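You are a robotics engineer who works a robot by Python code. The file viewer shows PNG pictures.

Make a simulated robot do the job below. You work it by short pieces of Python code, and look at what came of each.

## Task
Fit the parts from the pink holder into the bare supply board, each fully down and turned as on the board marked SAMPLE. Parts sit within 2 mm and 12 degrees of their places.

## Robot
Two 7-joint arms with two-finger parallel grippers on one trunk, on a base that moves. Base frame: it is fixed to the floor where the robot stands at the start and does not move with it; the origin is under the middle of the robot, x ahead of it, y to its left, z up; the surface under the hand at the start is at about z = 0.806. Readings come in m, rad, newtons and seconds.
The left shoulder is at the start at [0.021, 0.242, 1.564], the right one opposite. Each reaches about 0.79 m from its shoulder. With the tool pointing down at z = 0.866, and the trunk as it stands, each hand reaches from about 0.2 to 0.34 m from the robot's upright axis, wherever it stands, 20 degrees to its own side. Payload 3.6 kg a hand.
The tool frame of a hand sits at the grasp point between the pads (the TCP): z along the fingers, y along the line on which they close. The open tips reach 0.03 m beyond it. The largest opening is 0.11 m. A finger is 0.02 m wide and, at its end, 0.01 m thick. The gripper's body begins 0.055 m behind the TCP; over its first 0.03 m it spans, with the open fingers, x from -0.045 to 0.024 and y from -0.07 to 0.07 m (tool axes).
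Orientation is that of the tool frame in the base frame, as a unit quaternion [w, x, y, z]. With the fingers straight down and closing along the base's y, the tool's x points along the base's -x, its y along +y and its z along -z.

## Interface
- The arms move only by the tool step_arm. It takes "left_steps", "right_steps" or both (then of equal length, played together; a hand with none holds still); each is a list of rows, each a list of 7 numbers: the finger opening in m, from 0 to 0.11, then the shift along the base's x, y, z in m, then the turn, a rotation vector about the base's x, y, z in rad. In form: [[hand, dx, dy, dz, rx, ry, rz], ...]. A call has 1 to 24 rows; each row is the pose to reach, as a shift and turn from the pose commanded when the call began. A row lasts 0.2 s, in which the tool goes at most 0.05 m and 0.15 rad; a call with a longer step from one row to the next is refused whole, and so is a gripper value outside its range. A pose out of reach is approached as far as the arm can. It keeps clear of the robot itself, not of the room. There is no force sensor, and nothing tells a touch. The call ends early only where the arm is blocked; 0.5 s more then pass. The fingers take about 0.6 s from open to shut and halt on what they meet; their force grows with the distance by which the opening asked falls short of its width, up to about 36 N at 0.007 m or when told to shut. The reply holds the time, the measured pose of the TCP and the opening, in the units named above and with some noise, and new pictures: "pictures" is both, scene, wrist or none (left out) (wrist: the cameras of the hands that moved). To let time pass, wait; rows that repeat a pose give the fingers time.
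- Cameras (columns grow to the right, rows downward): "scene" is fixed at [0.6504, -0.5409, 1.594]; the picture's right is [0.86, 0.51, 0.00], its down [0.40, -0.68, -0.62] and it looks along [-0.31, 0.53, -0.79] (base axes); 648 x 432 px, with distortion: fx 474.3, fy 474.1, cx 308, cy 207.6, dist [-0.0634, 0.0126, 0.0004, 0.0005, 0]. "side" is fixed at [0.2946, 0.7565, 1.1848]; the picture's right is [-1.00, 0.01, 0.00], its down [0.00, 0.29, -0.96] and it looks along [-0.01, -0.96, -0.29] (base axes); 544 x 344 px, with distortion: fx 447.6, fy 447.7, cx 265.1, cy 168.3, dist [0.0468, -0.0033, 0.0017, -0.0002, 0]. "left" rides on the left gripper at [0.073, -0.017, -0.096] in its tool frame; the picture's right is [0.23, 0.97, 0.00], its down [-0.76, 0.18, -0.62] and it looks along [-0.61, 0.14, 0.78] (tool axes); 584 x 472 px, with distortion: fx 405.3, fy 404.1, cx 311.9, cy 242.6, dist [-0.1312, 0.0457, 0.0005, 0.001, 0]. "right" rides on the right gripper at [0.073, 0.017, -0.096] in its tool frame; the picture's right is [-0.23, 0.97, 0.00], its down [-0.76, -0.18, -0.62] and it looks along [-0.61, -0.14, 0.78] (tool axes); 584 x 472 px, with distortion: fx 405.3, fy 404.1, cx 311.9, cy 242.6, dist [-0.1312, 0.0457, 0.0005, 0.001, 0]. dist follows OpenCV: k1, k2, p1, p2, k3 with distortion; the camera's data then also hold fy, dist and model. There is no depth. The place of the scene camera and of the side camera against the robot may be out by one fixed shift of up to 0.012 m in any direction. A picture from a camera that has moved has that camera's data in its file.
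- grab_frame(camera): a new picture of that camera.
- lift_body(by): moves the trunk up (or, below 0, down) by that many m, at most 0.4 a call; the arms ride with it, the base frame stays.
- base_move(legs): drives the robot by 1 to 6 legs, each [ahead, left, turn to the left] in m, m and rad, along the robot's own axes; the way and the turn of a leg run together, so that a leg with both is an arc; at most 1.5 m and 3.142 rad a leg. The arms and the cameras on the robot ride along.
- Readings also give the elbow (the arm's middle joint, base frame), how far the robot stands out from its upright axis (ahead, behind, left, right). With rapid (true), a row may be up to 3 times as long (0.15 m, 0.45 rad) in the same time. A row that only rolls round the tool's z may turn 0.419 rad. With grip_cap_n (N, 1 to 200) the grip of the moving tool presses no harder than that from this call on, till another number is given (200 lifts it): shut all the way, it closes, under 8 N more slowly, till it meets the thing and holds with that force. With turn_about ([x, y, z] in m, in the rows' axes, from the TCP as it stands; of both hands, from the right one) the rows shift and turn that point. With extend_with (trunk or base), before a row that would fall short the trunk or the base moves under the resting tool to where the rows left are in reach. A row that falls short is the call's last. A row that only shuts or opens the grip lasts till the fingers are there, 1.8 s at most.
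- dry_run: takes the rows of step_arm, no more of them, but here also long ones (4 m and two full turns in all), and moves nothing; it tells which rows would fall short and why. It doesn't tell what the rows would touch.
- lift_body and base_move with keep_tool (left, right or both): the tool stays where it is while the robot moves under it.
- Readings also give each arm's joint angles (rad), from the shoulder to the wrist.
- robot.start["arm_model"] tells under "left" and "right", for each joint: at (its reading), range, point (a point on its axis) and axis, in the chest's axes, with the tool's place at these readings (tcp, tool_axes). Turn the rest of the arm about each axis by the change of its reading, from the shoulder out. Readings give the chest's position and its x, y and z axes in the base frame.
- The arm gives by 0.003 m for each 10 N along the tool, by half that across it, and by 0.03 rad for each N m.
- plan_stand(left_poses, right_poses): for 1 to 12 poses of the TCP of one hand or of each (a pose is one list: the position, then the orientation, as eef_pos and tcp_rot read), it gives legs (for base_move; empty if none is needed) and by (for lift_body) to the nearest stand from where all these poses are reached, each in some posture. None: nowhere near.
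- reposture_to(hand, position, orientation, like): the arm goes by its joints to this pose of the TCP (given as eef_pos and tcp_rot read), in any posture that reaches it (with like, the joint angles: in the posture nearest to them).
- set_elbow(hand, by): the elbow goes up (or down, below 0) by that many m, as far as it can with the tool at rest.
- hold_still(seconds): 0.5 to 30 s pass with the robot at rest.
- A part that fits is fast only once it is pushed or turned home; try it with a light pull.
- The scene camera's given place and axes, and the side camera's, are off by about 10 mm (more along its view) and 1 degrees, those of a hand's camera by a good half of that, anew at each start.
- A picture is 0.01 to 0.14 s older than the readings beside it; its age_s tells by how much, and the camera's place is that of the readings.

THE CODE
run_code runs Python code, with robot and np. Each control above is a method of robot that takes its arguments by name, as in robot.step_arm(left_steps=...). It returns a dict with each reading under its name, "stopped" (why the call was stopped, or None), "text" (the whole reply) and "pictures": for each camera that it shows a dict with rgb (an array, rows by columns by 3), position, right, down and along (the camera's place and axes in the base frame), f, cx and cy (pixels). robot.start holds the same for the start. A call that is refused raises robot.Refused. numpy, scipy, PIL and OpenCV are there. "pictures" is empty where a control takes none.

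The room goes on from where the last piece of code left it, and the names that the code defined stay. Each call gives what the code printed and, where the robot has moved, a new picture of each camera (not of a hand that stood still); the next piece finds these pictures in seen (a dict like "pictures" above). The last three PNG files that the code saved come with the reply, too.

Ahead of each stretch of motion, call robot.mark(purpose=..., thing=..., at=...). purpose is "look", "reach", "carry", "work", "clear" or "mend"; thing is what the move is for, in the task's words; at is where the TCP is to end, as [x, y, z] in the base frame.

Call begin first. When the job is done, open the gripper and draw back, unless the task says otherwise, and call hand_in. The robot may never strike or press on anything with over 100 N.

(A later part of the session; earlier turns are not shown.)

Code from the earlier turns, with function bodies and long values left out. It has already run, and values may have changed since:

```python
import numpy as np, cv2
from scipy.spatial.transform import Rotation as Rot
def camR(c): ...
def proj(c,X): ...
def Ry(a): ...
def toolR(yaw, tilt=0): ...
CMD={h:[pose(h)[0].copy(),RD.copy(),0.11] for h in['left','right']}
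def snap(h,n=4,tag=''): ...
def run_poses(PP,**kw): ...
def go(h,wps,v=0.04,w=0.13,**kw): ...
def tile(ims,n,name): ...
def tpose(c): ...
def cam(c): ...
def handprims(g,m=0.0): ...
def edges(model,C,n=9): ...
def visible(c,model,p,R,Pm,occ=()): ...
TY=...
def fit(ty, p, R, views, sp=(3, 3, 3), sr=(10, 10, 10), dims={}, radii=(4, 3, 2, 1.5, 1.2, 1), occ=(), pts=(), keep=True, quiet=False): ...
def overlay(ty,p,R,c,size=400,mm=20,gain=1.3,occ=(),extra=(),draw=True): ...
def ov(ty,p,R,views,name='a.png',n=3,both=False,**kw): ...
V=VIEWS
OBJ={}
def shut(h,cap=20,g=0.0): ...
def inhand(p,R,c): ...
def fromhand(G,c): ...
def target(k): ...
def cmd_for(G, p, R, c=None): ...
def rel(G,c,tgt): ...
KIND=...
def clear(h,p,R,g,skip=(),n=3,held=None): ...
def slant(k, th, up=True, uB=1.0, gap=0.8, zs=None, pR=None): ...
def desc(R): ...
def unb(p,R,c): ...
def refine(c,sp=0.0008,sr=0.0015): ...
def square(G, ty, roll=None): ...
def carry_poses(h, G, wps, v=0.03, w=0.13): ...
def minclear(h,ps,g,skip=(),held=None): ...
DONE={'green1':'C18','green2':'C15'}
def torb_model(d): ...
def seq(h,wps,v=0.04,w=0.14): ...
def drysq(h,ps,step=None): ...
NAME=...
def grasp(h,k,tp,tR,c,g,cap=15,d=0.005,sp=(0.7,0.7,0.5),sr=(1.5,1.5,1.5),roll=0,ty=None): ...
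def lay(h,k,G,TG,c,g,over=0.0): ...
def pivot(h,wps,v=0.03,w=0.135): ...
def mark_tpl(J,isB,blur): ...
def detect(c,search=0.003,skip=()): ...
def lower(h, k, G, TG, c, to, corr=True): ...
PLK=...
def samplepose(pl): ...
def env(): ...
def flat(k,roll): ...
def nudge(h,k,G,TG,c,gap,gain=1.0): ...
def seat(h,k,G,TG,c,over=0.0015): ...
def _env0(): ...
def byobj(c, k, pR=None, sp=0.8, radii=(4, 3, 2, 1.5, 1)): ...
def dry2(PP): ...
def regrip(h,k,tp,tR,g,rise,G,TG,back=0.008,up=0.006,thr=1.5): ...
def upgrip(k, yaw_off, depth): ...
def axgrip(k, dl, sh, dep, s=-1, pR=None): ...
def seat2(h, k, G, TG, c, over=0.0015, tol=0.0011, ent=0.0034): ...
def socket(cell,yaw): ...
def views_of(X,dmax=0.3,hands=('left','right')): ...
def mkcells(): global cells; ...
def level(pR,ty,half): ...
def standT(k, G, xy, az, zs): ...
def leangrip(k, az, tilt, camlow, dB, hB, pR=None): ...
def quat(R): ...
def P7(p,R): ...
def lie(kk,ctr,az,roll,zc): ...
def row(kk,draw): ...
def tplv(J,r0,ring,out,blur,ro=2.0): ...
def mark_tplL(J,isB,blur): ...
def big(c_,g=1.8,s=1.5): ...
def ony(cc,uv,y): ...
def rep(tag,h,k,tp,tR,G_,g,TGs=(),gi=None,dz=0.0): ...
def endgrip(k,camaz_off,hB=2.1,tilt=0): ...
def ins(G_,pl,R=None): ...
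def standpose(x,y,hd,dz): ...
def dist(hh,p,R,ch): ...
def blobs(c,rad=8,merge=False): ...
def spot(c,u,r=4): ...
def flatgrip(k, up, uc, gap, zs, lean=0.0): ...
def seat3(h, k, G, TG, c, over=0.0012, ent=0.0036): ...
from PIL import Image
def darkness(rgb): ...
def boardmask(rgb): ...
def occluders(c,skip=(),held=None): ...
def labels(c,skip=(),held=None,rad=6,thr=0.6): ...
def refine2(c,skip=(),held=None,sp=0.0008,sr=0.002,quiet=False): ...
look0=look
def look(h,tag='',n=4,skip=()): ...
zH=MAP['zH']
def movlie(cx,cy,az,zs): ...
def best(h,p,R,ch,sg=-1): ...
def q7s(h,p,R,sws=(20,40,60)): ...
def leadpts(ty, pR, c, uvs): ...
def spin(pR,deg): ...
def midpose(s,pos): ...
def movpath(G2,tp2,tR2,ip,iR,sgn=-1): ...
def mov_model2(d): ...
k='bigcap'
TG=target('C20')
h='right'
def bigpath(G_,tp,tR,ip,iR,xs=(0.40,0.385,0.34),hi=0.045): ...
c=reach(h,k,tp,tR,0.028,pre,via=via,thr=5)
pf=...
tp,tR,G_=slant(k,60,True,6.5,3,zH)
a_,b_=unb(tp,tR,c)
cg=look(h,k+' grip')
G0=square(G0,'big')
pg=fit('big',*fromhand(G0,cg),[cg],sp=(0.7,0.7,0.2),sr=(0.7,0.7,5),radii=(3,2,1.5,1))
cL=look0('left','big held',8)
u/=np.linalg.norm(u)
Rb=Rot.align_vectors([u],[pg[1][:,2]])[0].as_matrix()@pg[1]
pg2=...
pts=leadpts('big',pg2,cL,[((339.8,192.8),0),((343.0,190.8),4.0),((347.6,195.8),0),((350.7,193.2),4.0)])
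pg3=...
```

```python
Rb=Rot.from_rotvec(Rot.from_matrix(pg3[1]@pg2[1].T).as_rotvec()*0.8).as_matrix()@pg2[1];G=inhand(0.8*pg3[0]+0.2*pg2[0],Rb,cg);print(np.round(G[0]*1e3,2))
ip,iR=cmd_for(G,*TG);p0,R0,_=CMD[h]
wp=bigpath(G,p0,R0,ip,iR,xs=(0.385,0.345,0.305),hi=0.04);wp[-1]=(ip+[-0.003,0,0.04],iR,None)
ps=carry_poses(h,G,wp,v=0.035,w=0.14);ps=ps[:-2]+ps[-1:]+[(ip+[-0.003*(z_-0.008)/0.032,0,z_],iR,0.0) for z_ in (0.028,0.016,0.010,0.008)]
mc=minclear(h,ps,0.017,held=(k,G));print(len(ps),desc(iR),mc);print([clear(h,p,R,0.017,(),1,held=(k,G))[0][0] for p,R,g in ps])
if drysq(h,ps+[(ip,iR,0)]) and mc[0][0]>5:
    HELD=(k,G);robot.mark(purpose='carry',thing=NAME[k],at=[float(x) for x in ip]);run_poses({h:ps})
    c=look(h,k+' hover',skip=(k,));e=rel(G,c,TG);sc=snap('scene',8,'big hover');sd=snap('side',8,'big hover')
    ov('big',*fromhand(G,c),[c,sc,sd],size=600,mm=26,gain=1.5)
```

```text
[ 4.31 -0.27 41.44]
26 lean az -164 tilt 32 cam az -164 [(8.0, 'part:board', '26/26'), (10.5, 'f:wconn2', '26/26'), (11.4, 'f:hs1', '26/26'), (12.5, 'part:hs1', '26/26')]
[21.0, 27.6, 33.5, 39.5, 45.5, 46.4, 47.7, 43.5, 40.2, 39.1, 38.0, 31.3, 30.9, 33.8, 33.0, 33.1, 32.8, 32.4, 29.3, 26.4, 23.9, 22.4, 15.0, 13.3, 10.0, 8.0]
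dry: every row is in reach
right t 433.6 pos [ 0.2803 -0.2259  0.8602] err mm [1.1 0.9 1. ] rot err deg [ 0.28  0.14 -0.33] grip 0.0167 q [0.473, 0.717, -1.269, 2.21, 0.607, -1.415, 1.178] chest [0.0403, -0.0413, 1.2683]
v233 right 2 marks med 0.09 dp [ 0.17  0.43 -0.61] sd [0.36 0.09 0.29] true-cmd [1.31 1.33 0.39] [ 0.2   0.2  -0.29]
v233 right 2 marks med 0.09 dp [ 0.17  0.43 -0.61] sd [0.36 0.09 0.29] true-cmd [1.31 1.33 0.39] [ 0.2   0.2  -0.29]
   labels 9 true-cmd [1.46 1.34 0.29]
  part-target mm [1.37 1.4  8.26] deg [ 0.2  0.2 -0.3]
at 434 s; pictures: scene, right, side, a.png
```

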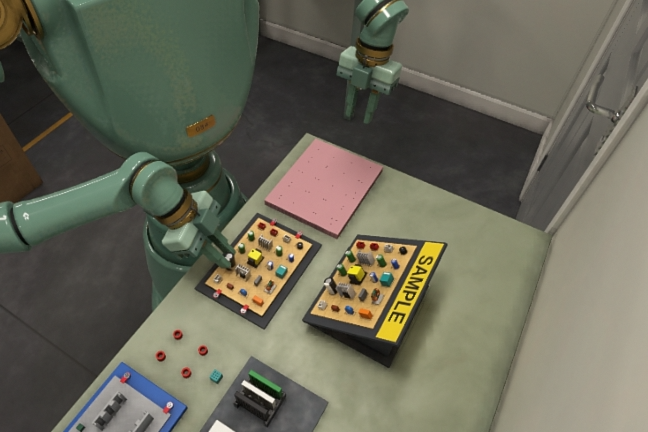

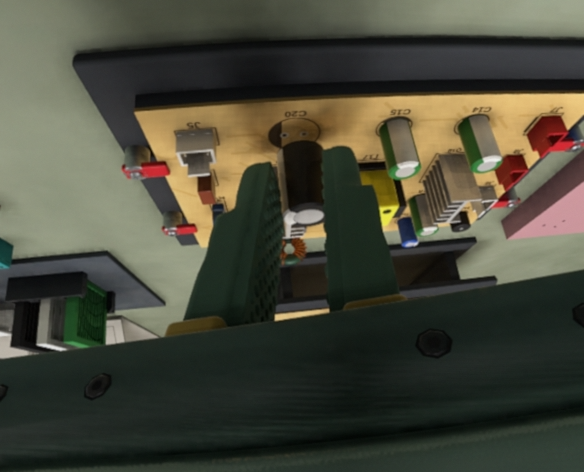

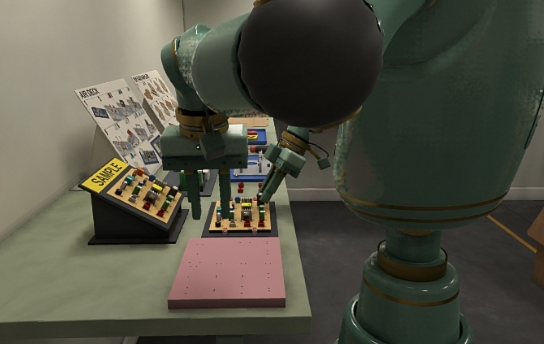

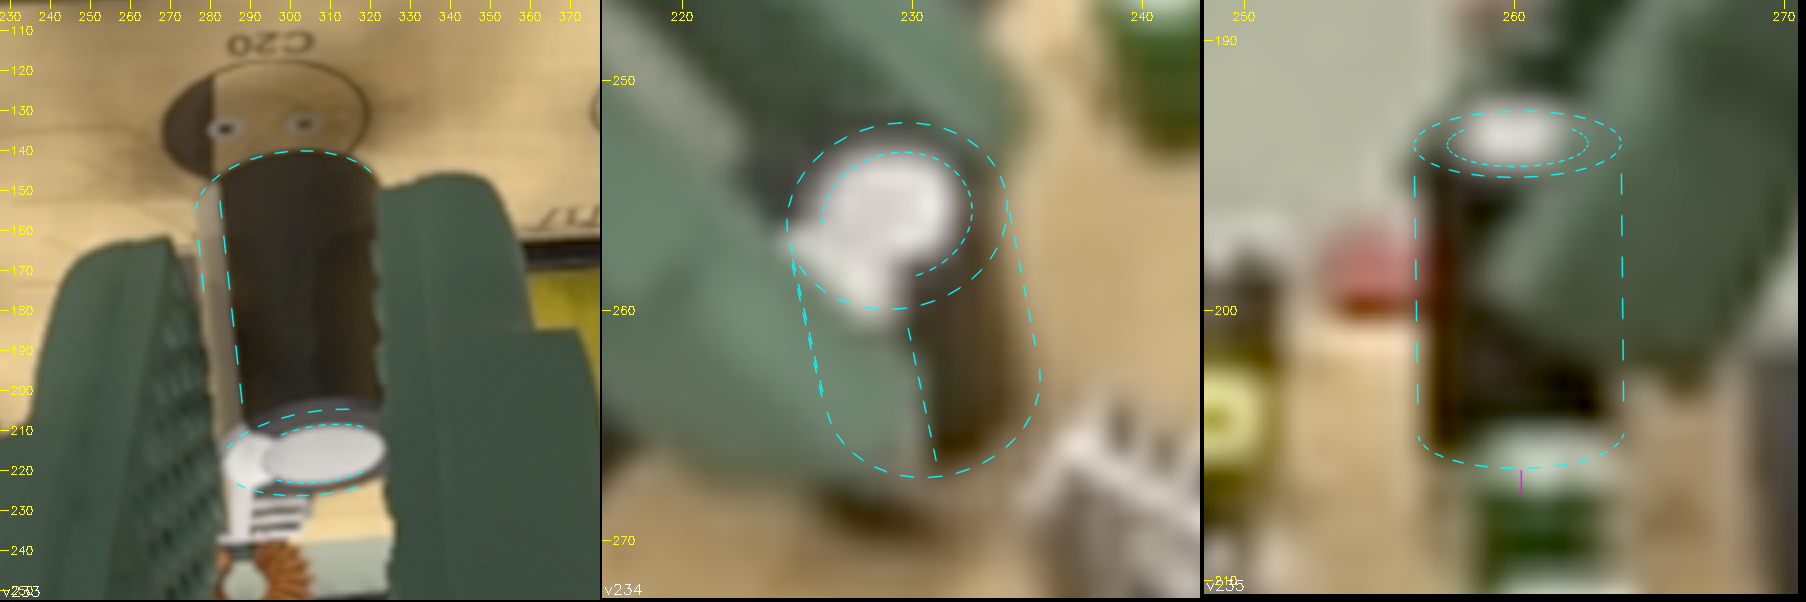

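```python
c,ok=seat3(h,k,G,TG,c,over=0.0012);print(ok)
ov('big',*TG,[c],size=700,mm=24,gain=1.6)
```

```text
part-target mm [1.37 1.4  8.26] deg [ 0.2  0.2 -0.3]
right t 434.7 pos [ 0.2792 -0.2274  0.8552] err mm [1.1 0.5 1.5] rot err deg [ 0.17  0.13 -0.36] grip 0.0167 q [0.466, 0.724, -1.272, 2.199, 0.592, -1.389, 1.171] chest [0.0401, -0.0412, 1.2684]
v236: no marks
   labels 9 true-cmd [ 1.4  -0.07  1.76]
  part-target mm [ 0.32 -1.16  4.31] deg [ 0.2  0.  -0.4]
right t 435.7 pos [ 0.2796 -0.2254  0.8544] err mm [2.  1.  1.2] rot err deg [-0.02  0.1  -0.53] grip 0.0167 q [0.461, 0.717, -1.274, 2.196, 0.585, -1.398, 1.175] chest [0.0404, -0.0417, 1.2683]
v237: no marks
   labels 8 true-cmd [1.15 0.08 0.25]
  part-target mm [-0.38  0.36  2.24] deg [-0.   0.1 -0.4]
right t 436.6 pos [ 0.2795 -0.2252  0.8517] err mm [1.5 1.5 1.9] rot err deg [ 0.27  0.25 -0.33] grip 0.0167 q [0.461, 0.719, -1.274, 2.187, 0.581, -1.382, 1.168] chest [0.0402, -0.0414, 1.2683]
v238: no marks
   labels 7 true-cmd [1.23 0.18 1.36]
  part-target mm [-0.    0.33 -0.1 ] deg [ 0.3  0.2 -0.3]
True
at 437 s; pictures: scene, right, side, a.png
```

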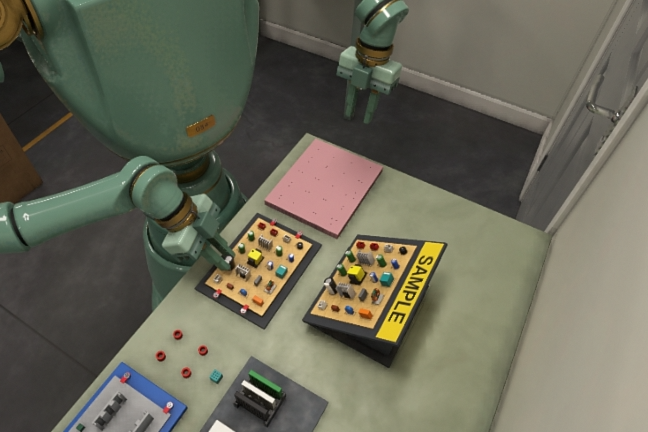

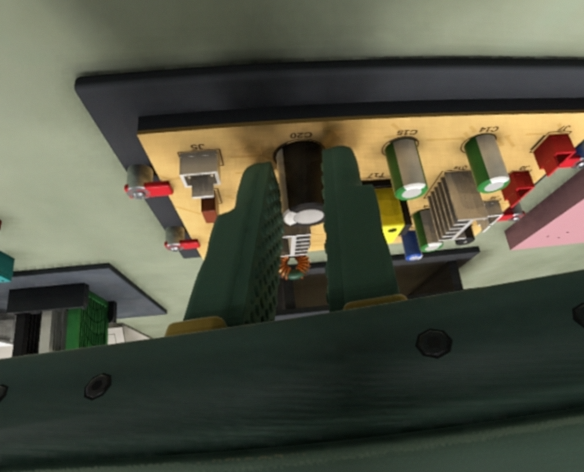

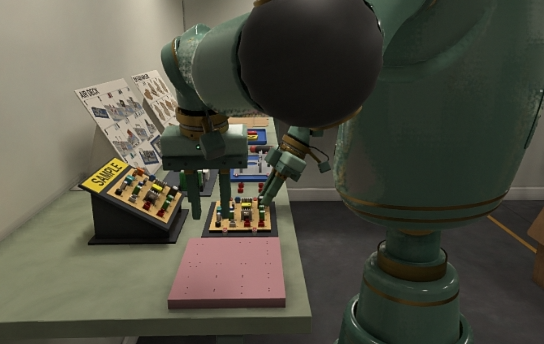

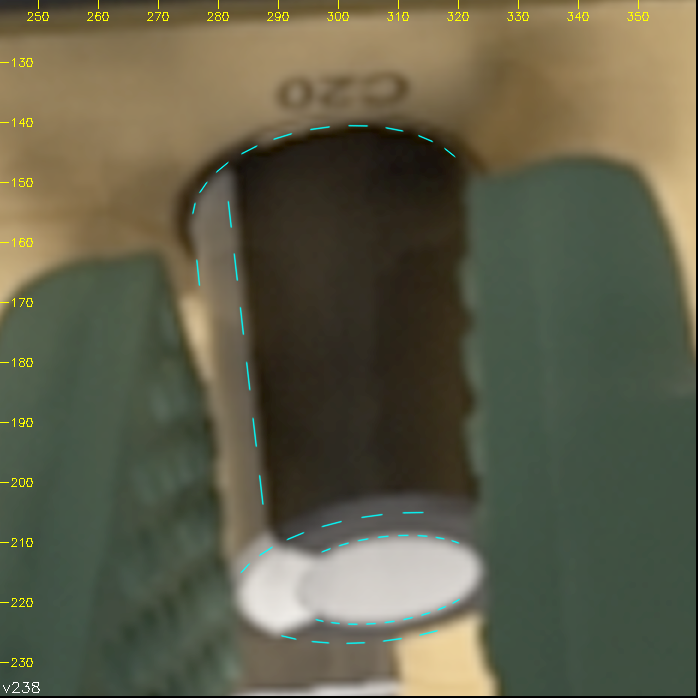

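```python
HELD=None;OBJ[k]=TG;DONE[k]='C20'
p0,R0,_=CMD[h];q=p0+[0,0,0.0012];back=q-0.05*R0[:,2]+[0,0,0.012]
sv=CMD[h];CMD[h]=[q,R0,0.0235];ps=[(q,R0,0.0235)]*2+seq(h,[(q-0.028*R0[:,2]+[0,0,0.003],R0,0.0235),(back,R0,0.03)],0.02);CMD[h]=sv
print(len(ps),minclear(h,ps,None))
if drysq(h,ps):
    robot.mark(purpose='clear',thing=NAME[k],at=[float(x) for x in back]);run_poses({h:ps});c=look(h,'final right',8)
    Image.fromarray(c['rgb']).resize((1752,1416),Image.LANCZOS).save('/tmp/r.png')
```

```text
7 [(2.4, 'f:bigcap', '1/7'), (5.6, 'f:wconn2', '1/7'), (6.5, 'f:board', '1/7'), (9.9, 'f:green2', '1/7')]
dry: every row is in reach
right t 438.2 pos [ 0.2532 -0.2337  0.9049] err mm [ 0.4  0.2 -0.7] rot err deg [ 0.02 -0.03 -0.17] grip 0.0294 q [0.454, 0.799, -1.223, 2.414, 0.693, -1.573, 1.248] chest [0.0403, -0.0413, 1.2683]
v239 right 5 marks med 0.12 dp [0.17 0.13 0.55] sd [0.55 0.5  0.44] true-cmd [ 0.55  0.36 -0.11] [ 0.06 -0.06 -0.16]
   labels 9 true-cmd [0.43 0.2  0.37]
at 438 s; pictures: scene, right, side, r.png
```

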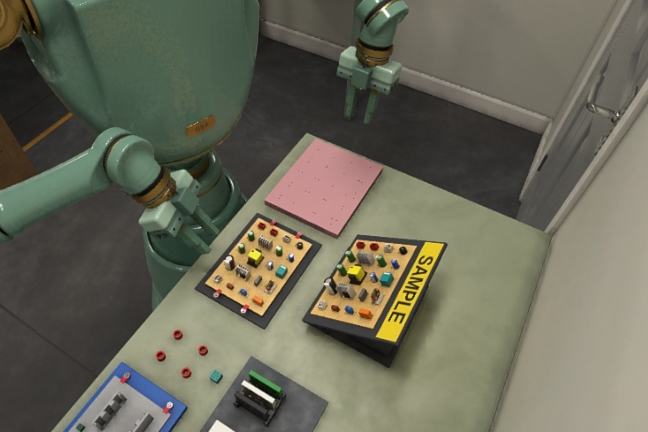

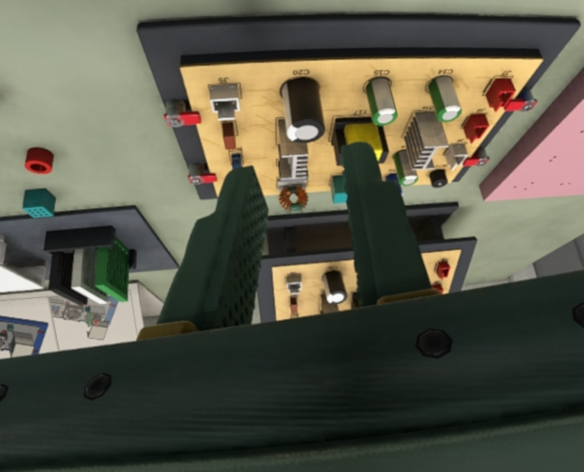

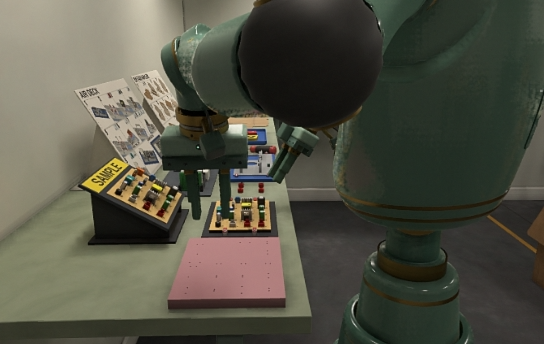

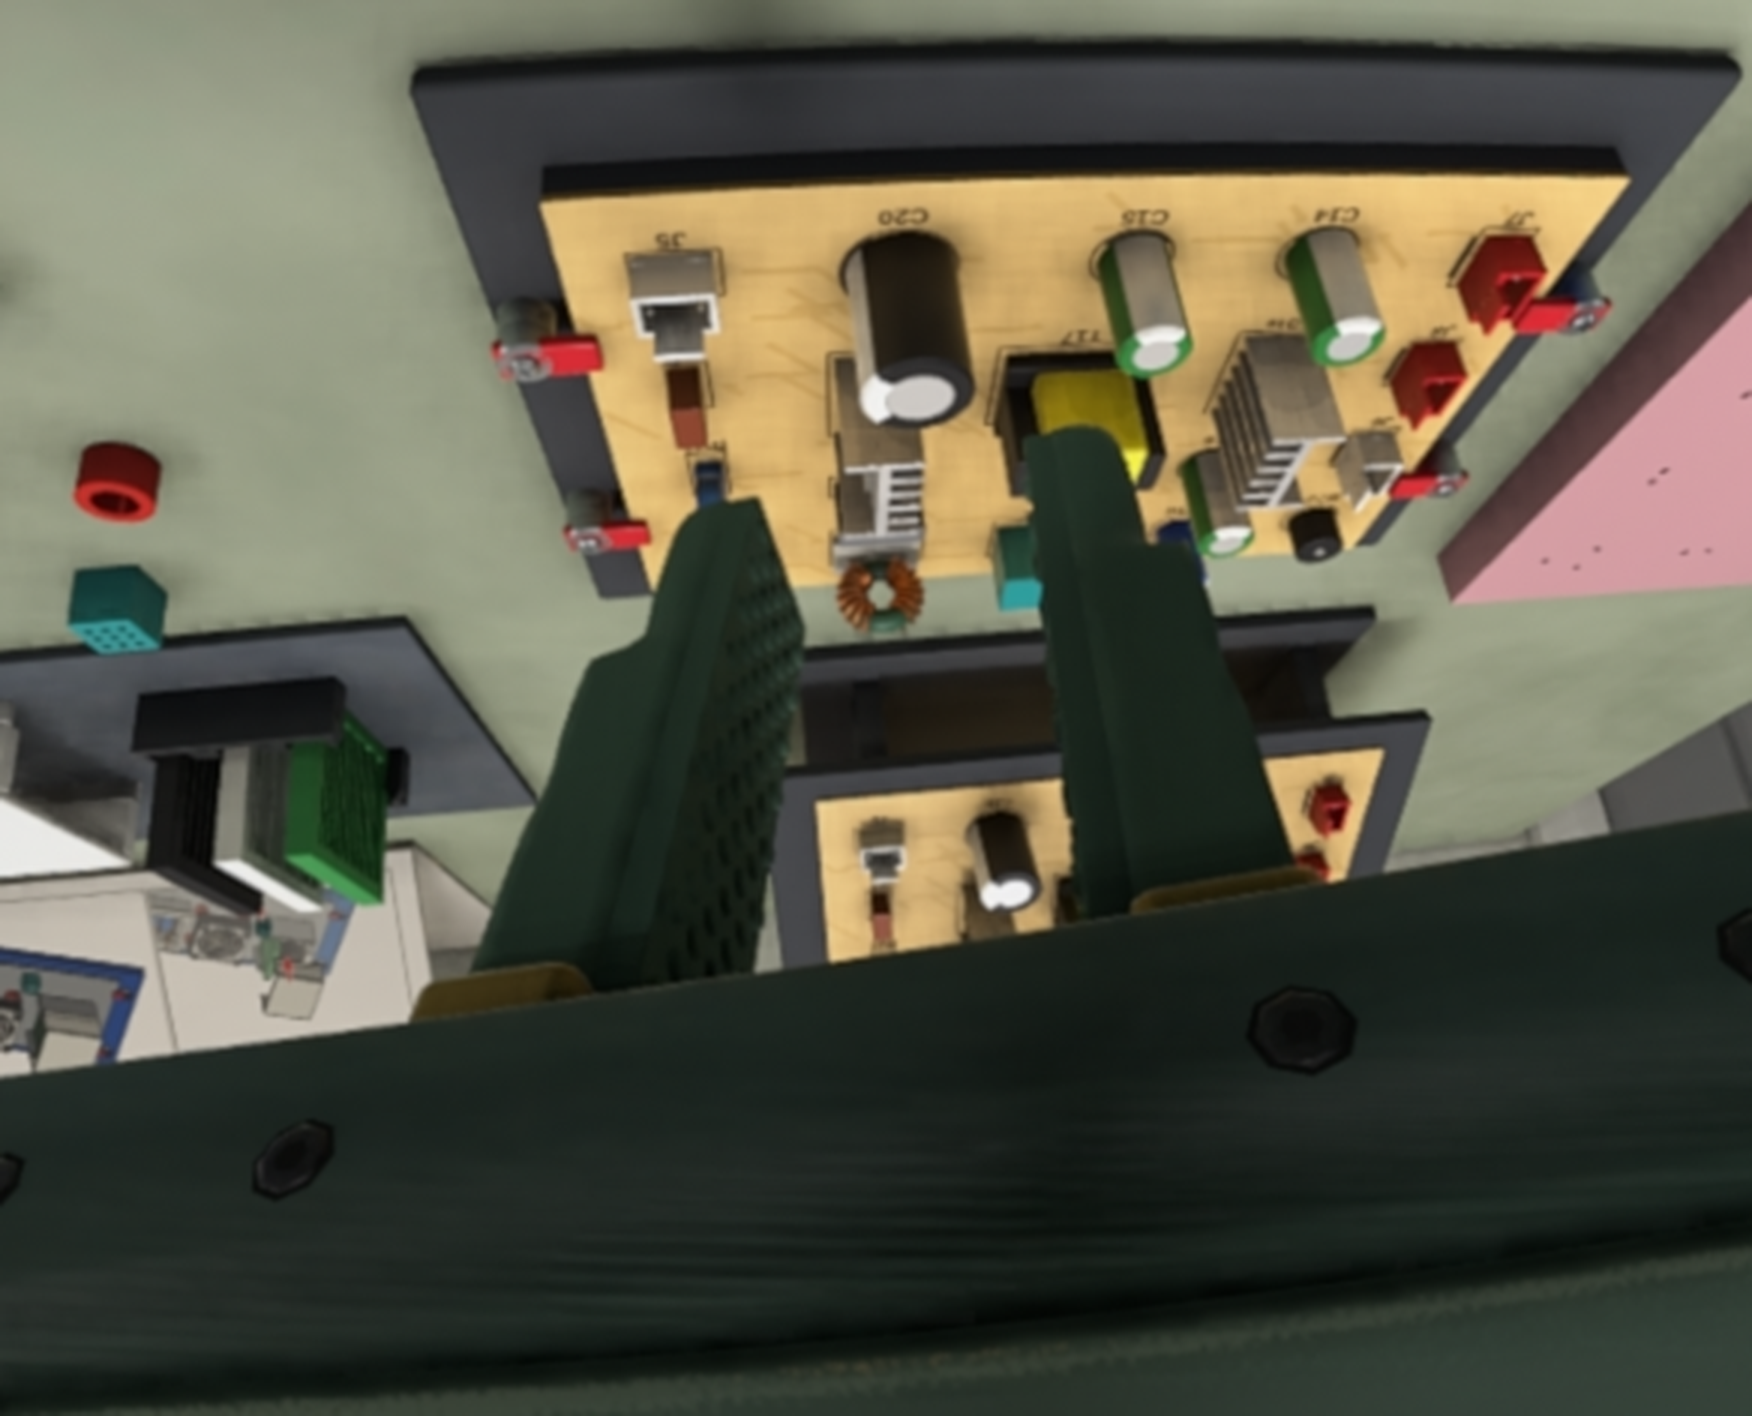

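```python
RES={}
def partviews(kk):
    ids=[212,216,223,227,233,238,239]
    if kk=='trafo':ids=[223,227,233,238,239]
    if kk=='mov':ids=[227,233,238,239]
    if kk=='bigcap':ids=[238,239]
    return [V[i] for i in ids]
E=env()
for kk,pl in DONE.items():
    T0=target(pl);ty=KIND[kk];occ=[v for k2,v in E.items() if k2 in OBJ and k2!=kk]
    vs=[];
    for c_ in partviews(kk):
        cc=cam(c_);m=TY[ty]['f'](TY[ty]['d']);q=(T0[0]-cc['position'])@camR(cc)
        if q[2]<0.03 or abs(q[0]/q[2])>0.85 or abs(q[1]/q[2])>0.7:continue
        Pm=edges(m,T0[1].T@(cc['position']-T0[0]))[0];n0=visible(cc,m,*T0,Pm,occ).sum()
        if n0>=12:vs.append(c_)
    if not vs:print(kk,'no view');continue
    p_,R_=fit(ty,*OBJ[kk],vs,sp=(1.5,1.5,1.5),sr=(3,3,5),radii=(3,2,1.5,1.2,1),occ=occ,quiet=True);RES[kk]=(p_,R_,vs)
    print('%-7s %-4s'%(kk,pl),'mm',np.round((p_-T0[0])*1e3,2),'deg',np.round(np.degrees(Rot.from_matrix(R_@T0[1].T).as_rotvec()),1),[c_['i'] for c_ in vs])
```

```text
green1  C18  mm [ 0.3  -0.26  0.03] deg [ 0.2 -0.3 -0.2] [212, 216, 233, 238, 239]
green2  C15  mm [0.74 0.5  0.13] deg [ 1.3 -1.7  2.4] [212, 216, 233, 238, 239]
toroid  L13  mm [0.54 0.08 0.05] deg [   2.9    3.3 -177. ] [212, 216, 223, 227, 233, 238, 239]
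bridge  D3   mm [0.14 0.16 0.26] deg [  -0.2    1.  -178.8] [223, 227, 233, 238, 239]
hs1     Q19  mm [0.29 0.11 0.03] deg [-0.1 -0.6  0.2] [212, 216, 223, 227, 233, 238, 239]
rconn1  J8   mm [-0.23 -0.35  0.07] deg [ 0.9 -2.1  1. ] [216, 233, 238, 239]
blue2   C11  mm [-0.23  0.73  0.61] deg [ 1.2  2.4 -1.9] [212, 216, 223, 227]
orange  C9   mm [-0.38 -0.06  0.18] deg [ 0.5  0.5 -0.5] [223]
hs2     Q16  mm [-0.22  0.86  0.01] deg [ 1.5 -0.   0.3] [212, 216, 233, 238, 239]
blue1   C10  mm [0.92 0.62 0.25] deg [ 2.3 -0.5 -3.2] [212, 216, 233, 238]
brown   F1   mm [ 0.14 -0.35  0.11] deg [   2.3    0.9 -178.8] [223, 227, 233, 238, 239]
wconn2  J5   mm [-0.16 -0.31 -0.24] deg [-0.5 -1.3  0.6] [212, 216, 223, 227, 233, 238, 239]
green3  C14  mm [-0.42  0.34  0.11] deg [ 0.7 -0.8 -0.4] [212, 216, 233, 238, 239]
rconn2  J7   mm [ 1.05  0.81 -0.11] deg [ 2.3 -2.3  0.4] [233, 238, 239]
wconn1  J6   mm [-0.07 -0.28  0.03] deg [-0.  -1.6  2.3] [212, 216, 233, 238, 239]
buzz    BZ   mm [0.34 0.63 0.12] deg [ 1.5 -1.4 -0. ] [233, 238, 239]
relay   K12  mm [0.4  0.39 0.59] deg [-0.1 -0.   0.4] [212, 216, 223, 227, 239]
trafo   T17  mm [0.47 0.14 0.38] deg [-0.7  0.3 -0.3] [223, 227, 233, 238, 239]
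mov     RV   mm [-0.37  0.05  0.64] deg [ 0.8 -0.  -2.9] [227, 233, 239]
bigcap  C20  mm [-1.05  0.24  0.22] deg [ 0.7  1.5 -1.1] [238, 239]
at 438 s; pictures: none, as the robot has not moved
```

```python
print(PLK)
def topview(c_,p,R,H,half=0.015,n=190,gain=1.4):
    # the picture rectified on the plane of the part's top, board x to the right, y up
    g=np.linspace(-half,half,n);X=np.stack(np.meshgrid(g,g[::-1]),-1).reshape(-1,2);X=np.c_[X,np.full(len(X),H)]@R.T+p
    uv=proj(cam(c_),X).reshape(n,n,2).astype(np.float32);im=cv2.remap(c_['rgb'],uv[...,0].copy(),uv[...,1].copy(),cv2.INTER_CUBIC);return (255*(im/255.)**(1/gain)).astype(np.uint8)
Rs=Ry(np.radians(-30.1))
def bestviews(p,Rn,H,cands,n=2):
    X=p+Rn[:,2]*H;L=[]
    for c_ in cands:
        cc=cam(c_);d=X-cc['position'];q=d@camR(cc)
        if q[2]<0.03 or abs(q[0]/q[2])>0.8 or abs(q[1]/q[2])>0.65:continue
        pts_=X+np.array([[0,0,0],[.007,0,0],[-.007,0,0],[0,.007,0],[0,-.007,0]])@Rn.T
        if not visible(cc,[],np.zeros(3),np.eye(3),pts_).all() or proj(cc,X)[0][1]>255:continue
        cs=-d@Rn[:,2]/np.linalg.norm(d)
        if cs>0.3:L.append((cs**0.7/np.linalg.norm(d),c_['i']))
    return [i for _,i in sorted(L)[::-1][:n]]
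hv=[c_ for c_ in V if c_['hand'] in('left','right')]
ims=[]
for kk,pl in DONE.items():
    ty=KIND[kk];H=TY[ty]['d']['H']*1e-3;ps_,Rs_=samplepose(pl)
    bs=bestviews(ps_,Rs,H,hv,1);bb=bestviews(target(pl)[0],np.eye(3),H,[V[i] for i in ([212,216,223,227,233,238,239] if kk not in('trafo','mov','bigcap') else [223,227,239] if kk=='trafo' else [227,239] if kk=='mov' else [239])],1)
    a=topview(V[bs[0]],ps_,Rs,H) if bs else np.zeros((190,190,3),np.uint8);b=topview(V[bb[0]],target(pl)[0],np.eye(3),H) if bb else np.zeros((190,190,3),np.uint8)
    im=np.ascontiguousarray(np.r_[a,b]);cv2.putText(im,'%s S v%s'%(pl,bs),(3,12),0,0.42,(255,0,255),1);cv2.putText(im,'mine v%s'%bb,(3,202),0,0.42,(255,0,255),1);ims.append(im)
tile(ims,10,'cmp.png')
```

```text
{'C14': 'green', 'C15': 'green', 'C18': 'green', 'C20': 'big', 'C11': 'blue', 'C10': 'blue', 'J7': 'conn', 'J8': 'conn', 'J6': 'conn', 'J5': 'conn', 'Q16': 'hs', 'Q19': 'hs', 'T17': 'trafo', 'K12': 'relay', 'BZ': 'buzz', 'D3': 'bridge', 'L13': 'toroid', 'C9': 'orange', 'RV': 'mov', 'F1': 'brown'}
at 438 s; pictures: cmp.png
```

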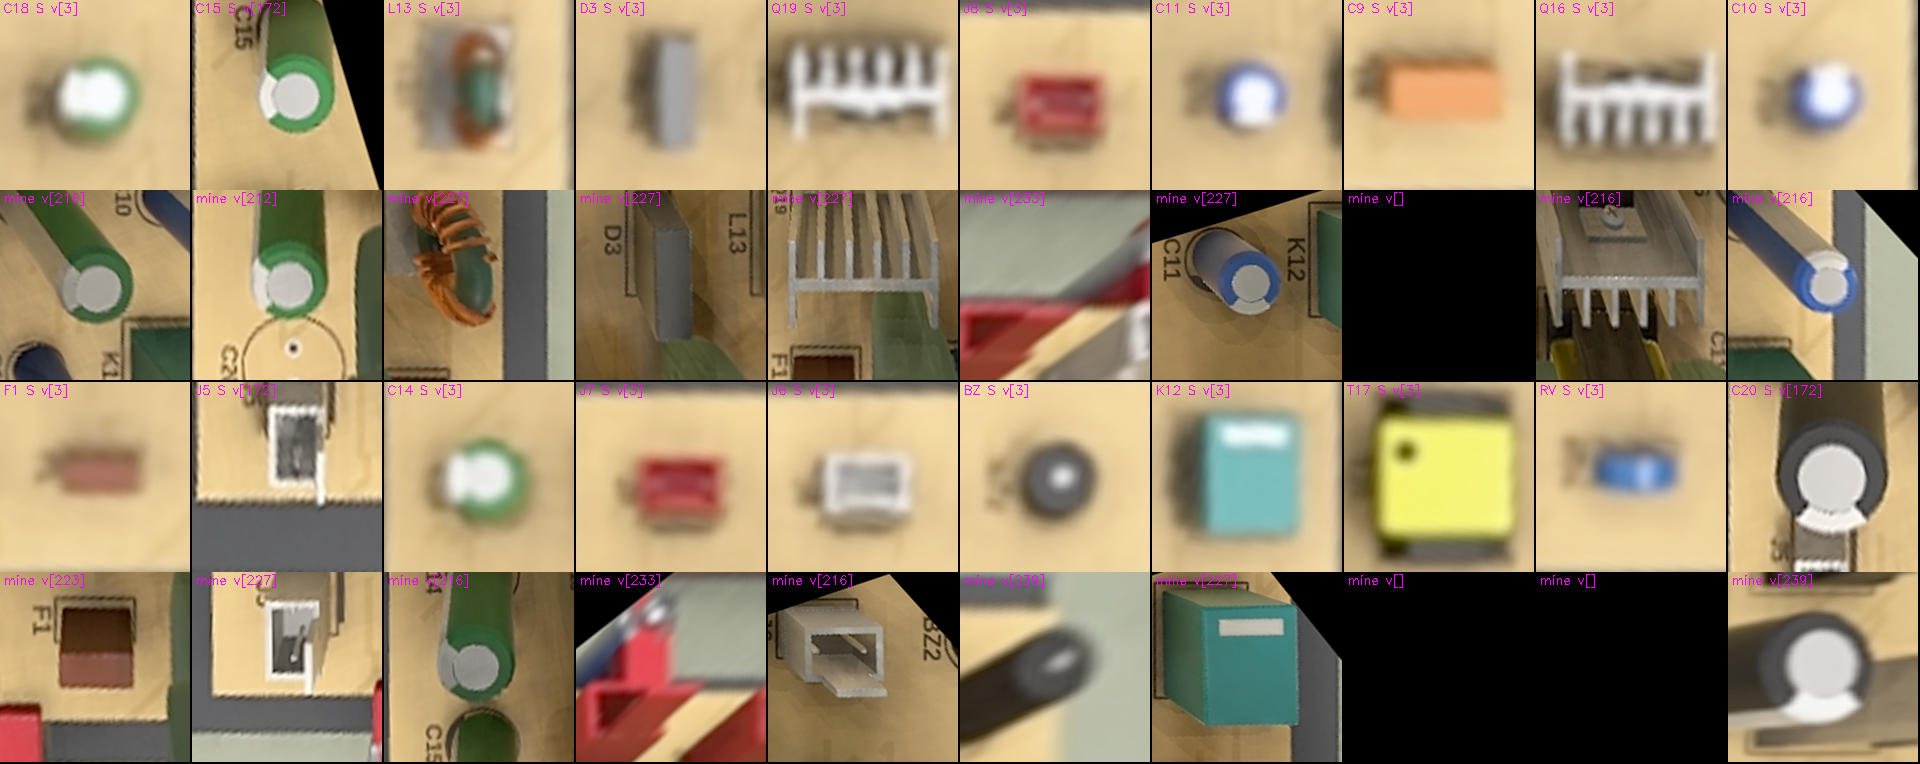

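```python
p0,R0,_=CMD['right'];end=np.array([0.265,-0.335,0.975]);Re=Rot.from_rotvec(Rot.from_matrix(toolR(np.radians(15),0)@R0.T).as_rotvec()*0.6).as_matrix()@R0;print(desc(Re))
ps=seq('right',[(end,Re,0.07)],0.035);print(len(ps),minclear('right',ps,None))
if drysq('right',ps):
    robot.mark(purpose='clear',thing='supply board, all parts fitted',at=[float(x) for x in end]);run_poses({'right':ps})
cr=look('right','end',8);sc=snap('scene',8,'end')
a=V[0]['rgb'];b=sc['rgb']
Image.fromarray(np.concatenate([a,b],1)).resize((1944,648),Image.LANCZOS).save('/tmp/se.png')
Image.fromarray(b[200:345,185:455]).resize((1620,870),Image.LANCZOS).save('/tmp/b.png')
```

```text
lean az -169 tilt 13 cam az -174
5 [(78.7, 'f:board', '1/5'), (82.8, 'f:clamps', '1/5'), (86.2, 'f:carrier', '1/5'), (90.7, 'f:table', '1/5')]
dry: every row is in reach
right t 439.7 pos [ 0.2661 -0.3346  0.9759] err mm [1.1 0.4 0.9] rot err deg [-0.16 -0.09 -0.09] grip 0.0698 q [0.822, 0.969, -1.068, 2.381, 1.571, -1.901, 1.398] chest [0.0395, -0.041, 1.2669]
v240: no marks
   labels 11 true-cmd [0.57 0.16 0.72]
at 440 s; pictures: scene, right, side, se.png, b.png
```

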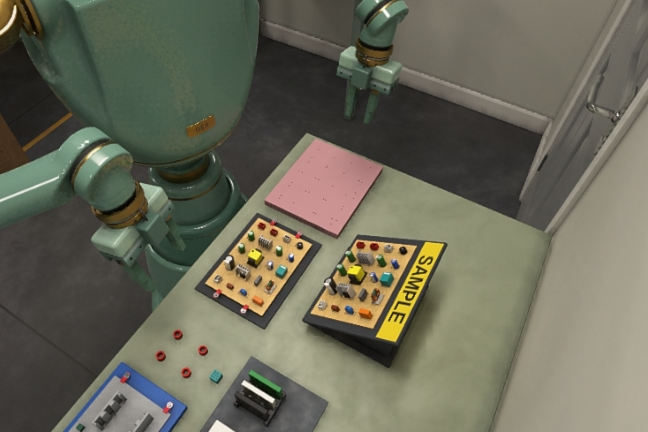

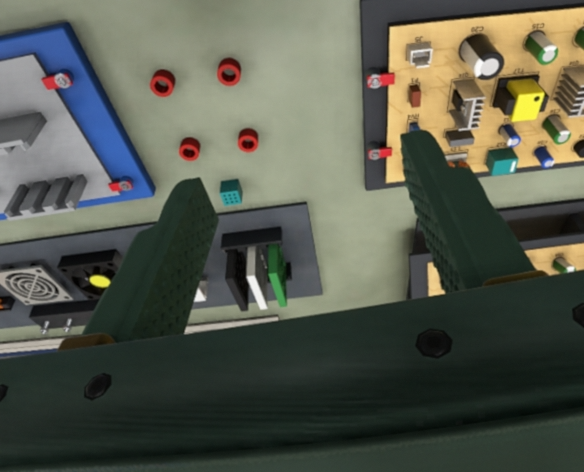

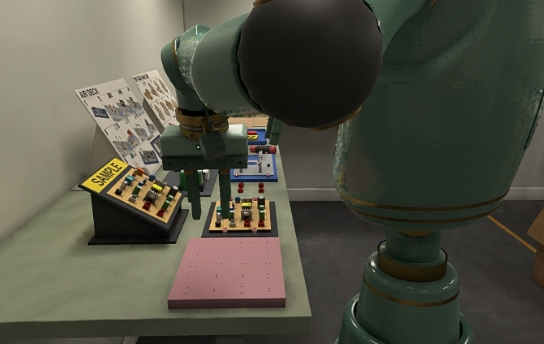

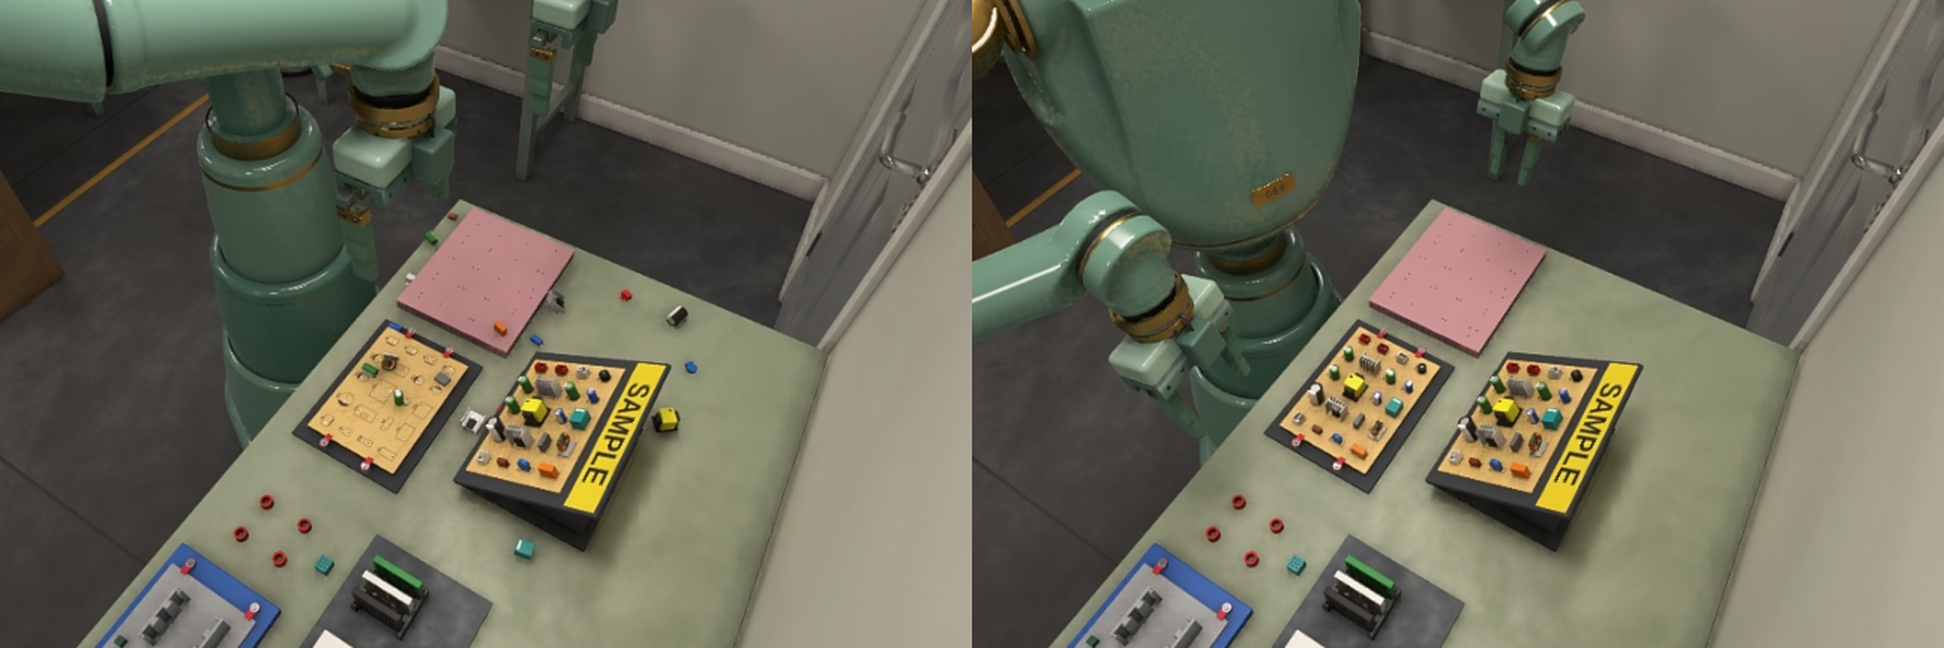

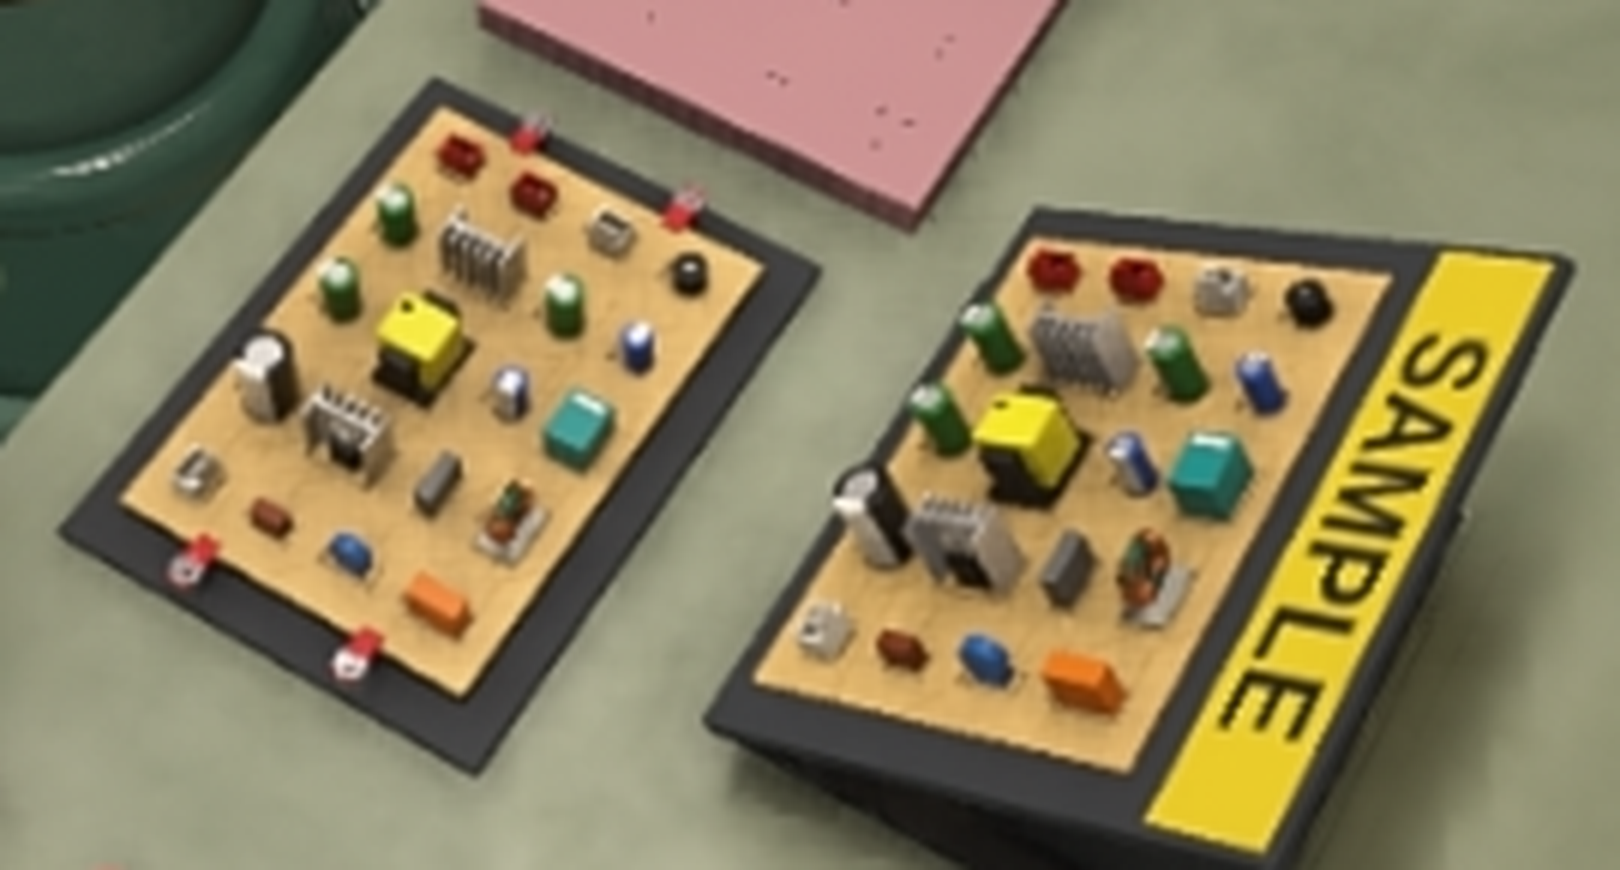

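```python
cs_=snap('left',8,'end');detect(cs_);refine(cs_)
for kk in ['blue2','relay','mov','orange','blue1','bigcap','trafo','bridge']:
    T0=target(DONE[kk]);ty=KIND[kk];occ=[v for k2,v in E.items() if k2 in OBJ and k2!=kk];vs=RES[kk][2]+[cr]
    p_,R_=fit(ty,*OBJ[kk],vs,sp=(1.5,1.5,1.5),sr=(3,3,5),radii=(3,2,1.5,1.2,1),occ=occ,quiet=True)
    print('%-7s'%kk,'mm',np.round((p_-T0[0])*1e3,2),'deg',np.round(np.degrees(Rot.from_matrix(R_@T0[1].T).as_rotvec()),1))
tile([overlay(KIND[kk],*target(DONE[kk]),c_,size=380,mm=18,gain=1.6) for kk,c_ in [('blue2',V[227]),('blue2',cr),('relay',V[227]),('relay',cr),('orange',V[223]),('mov',V[239]),('bigcap',cr),('trafo',cr)]],4,'chk.png')
```

```text
v242 left 35 marks med 0.09 dp [-0.89  0.33  0.47] sd [0.16 0.11 0.15] true-cmd [ 1.31 -0.37  0.17] [ 0.09 -0.01  0.02]
blue2   mm [-0.05  0.2   0.55] deg [-0.4  1.9  1.8]
relay   mm [0.45 0.37 0.53] deg [-0.1  0.   0.4]
mov     mm [-0.32  0.03  0.64] deg [ 0.8 -0.3 -2.3]
orange  mm [-0.38 -0.06  0.18] deg [ 0.5  0.5 -0.5]
blue1   mm [0.69 0.82 0.38] deg [ 2.6 -0.1 -3.4]
bigcap  mm [-0.92  0.21  0.13] deg [ 0.5  1.5 -1.1]
trafo   mm [0.75 0.33 0.33] deg [-0.  -0.5 -0.4]
bridge  mm [0.16 0.12 0.21] deg [  -0.     0.8 -178.8]
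at 440 s; pictures: chk.png
```

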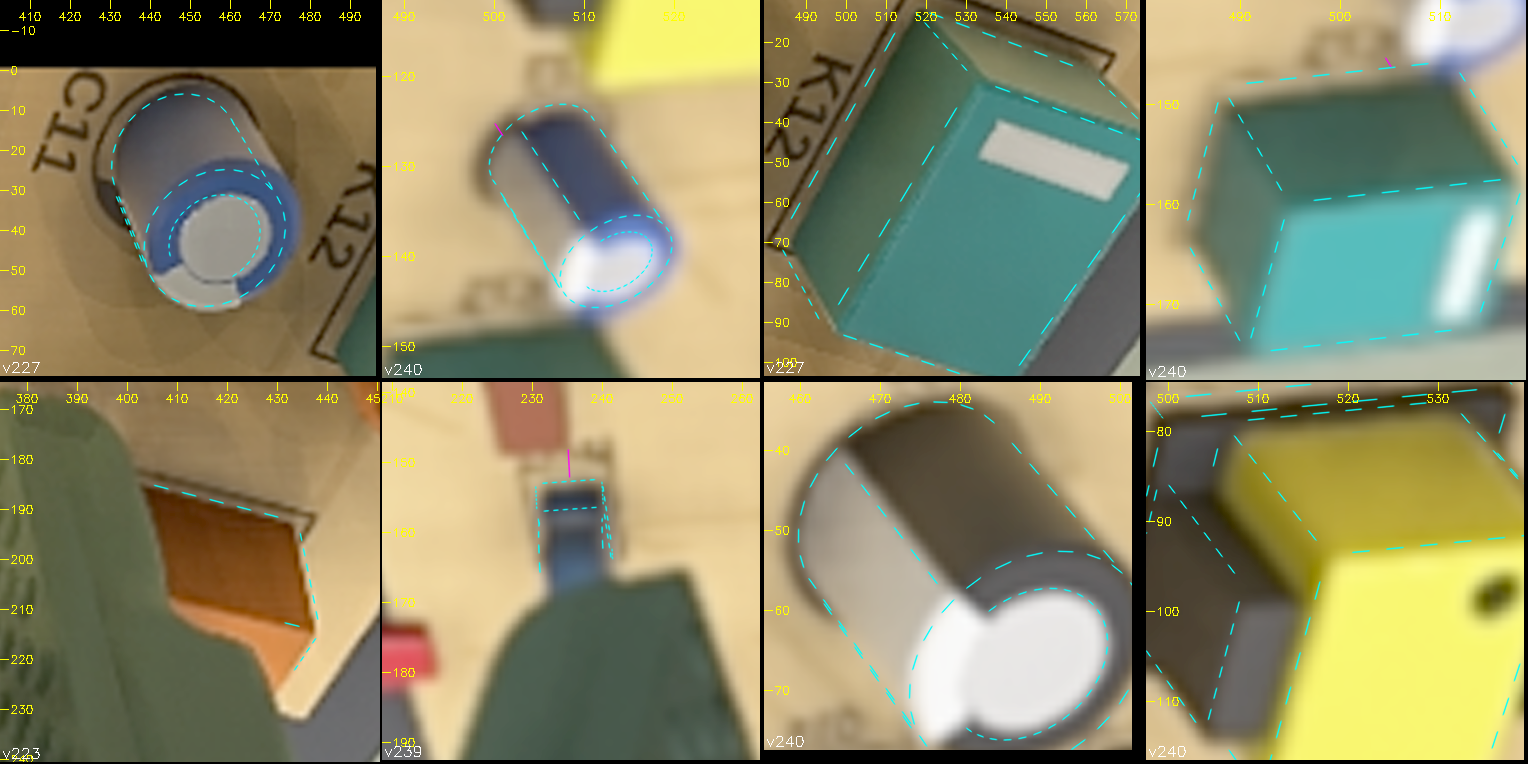

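Request:
hand_in()

```text
Handed in.
```

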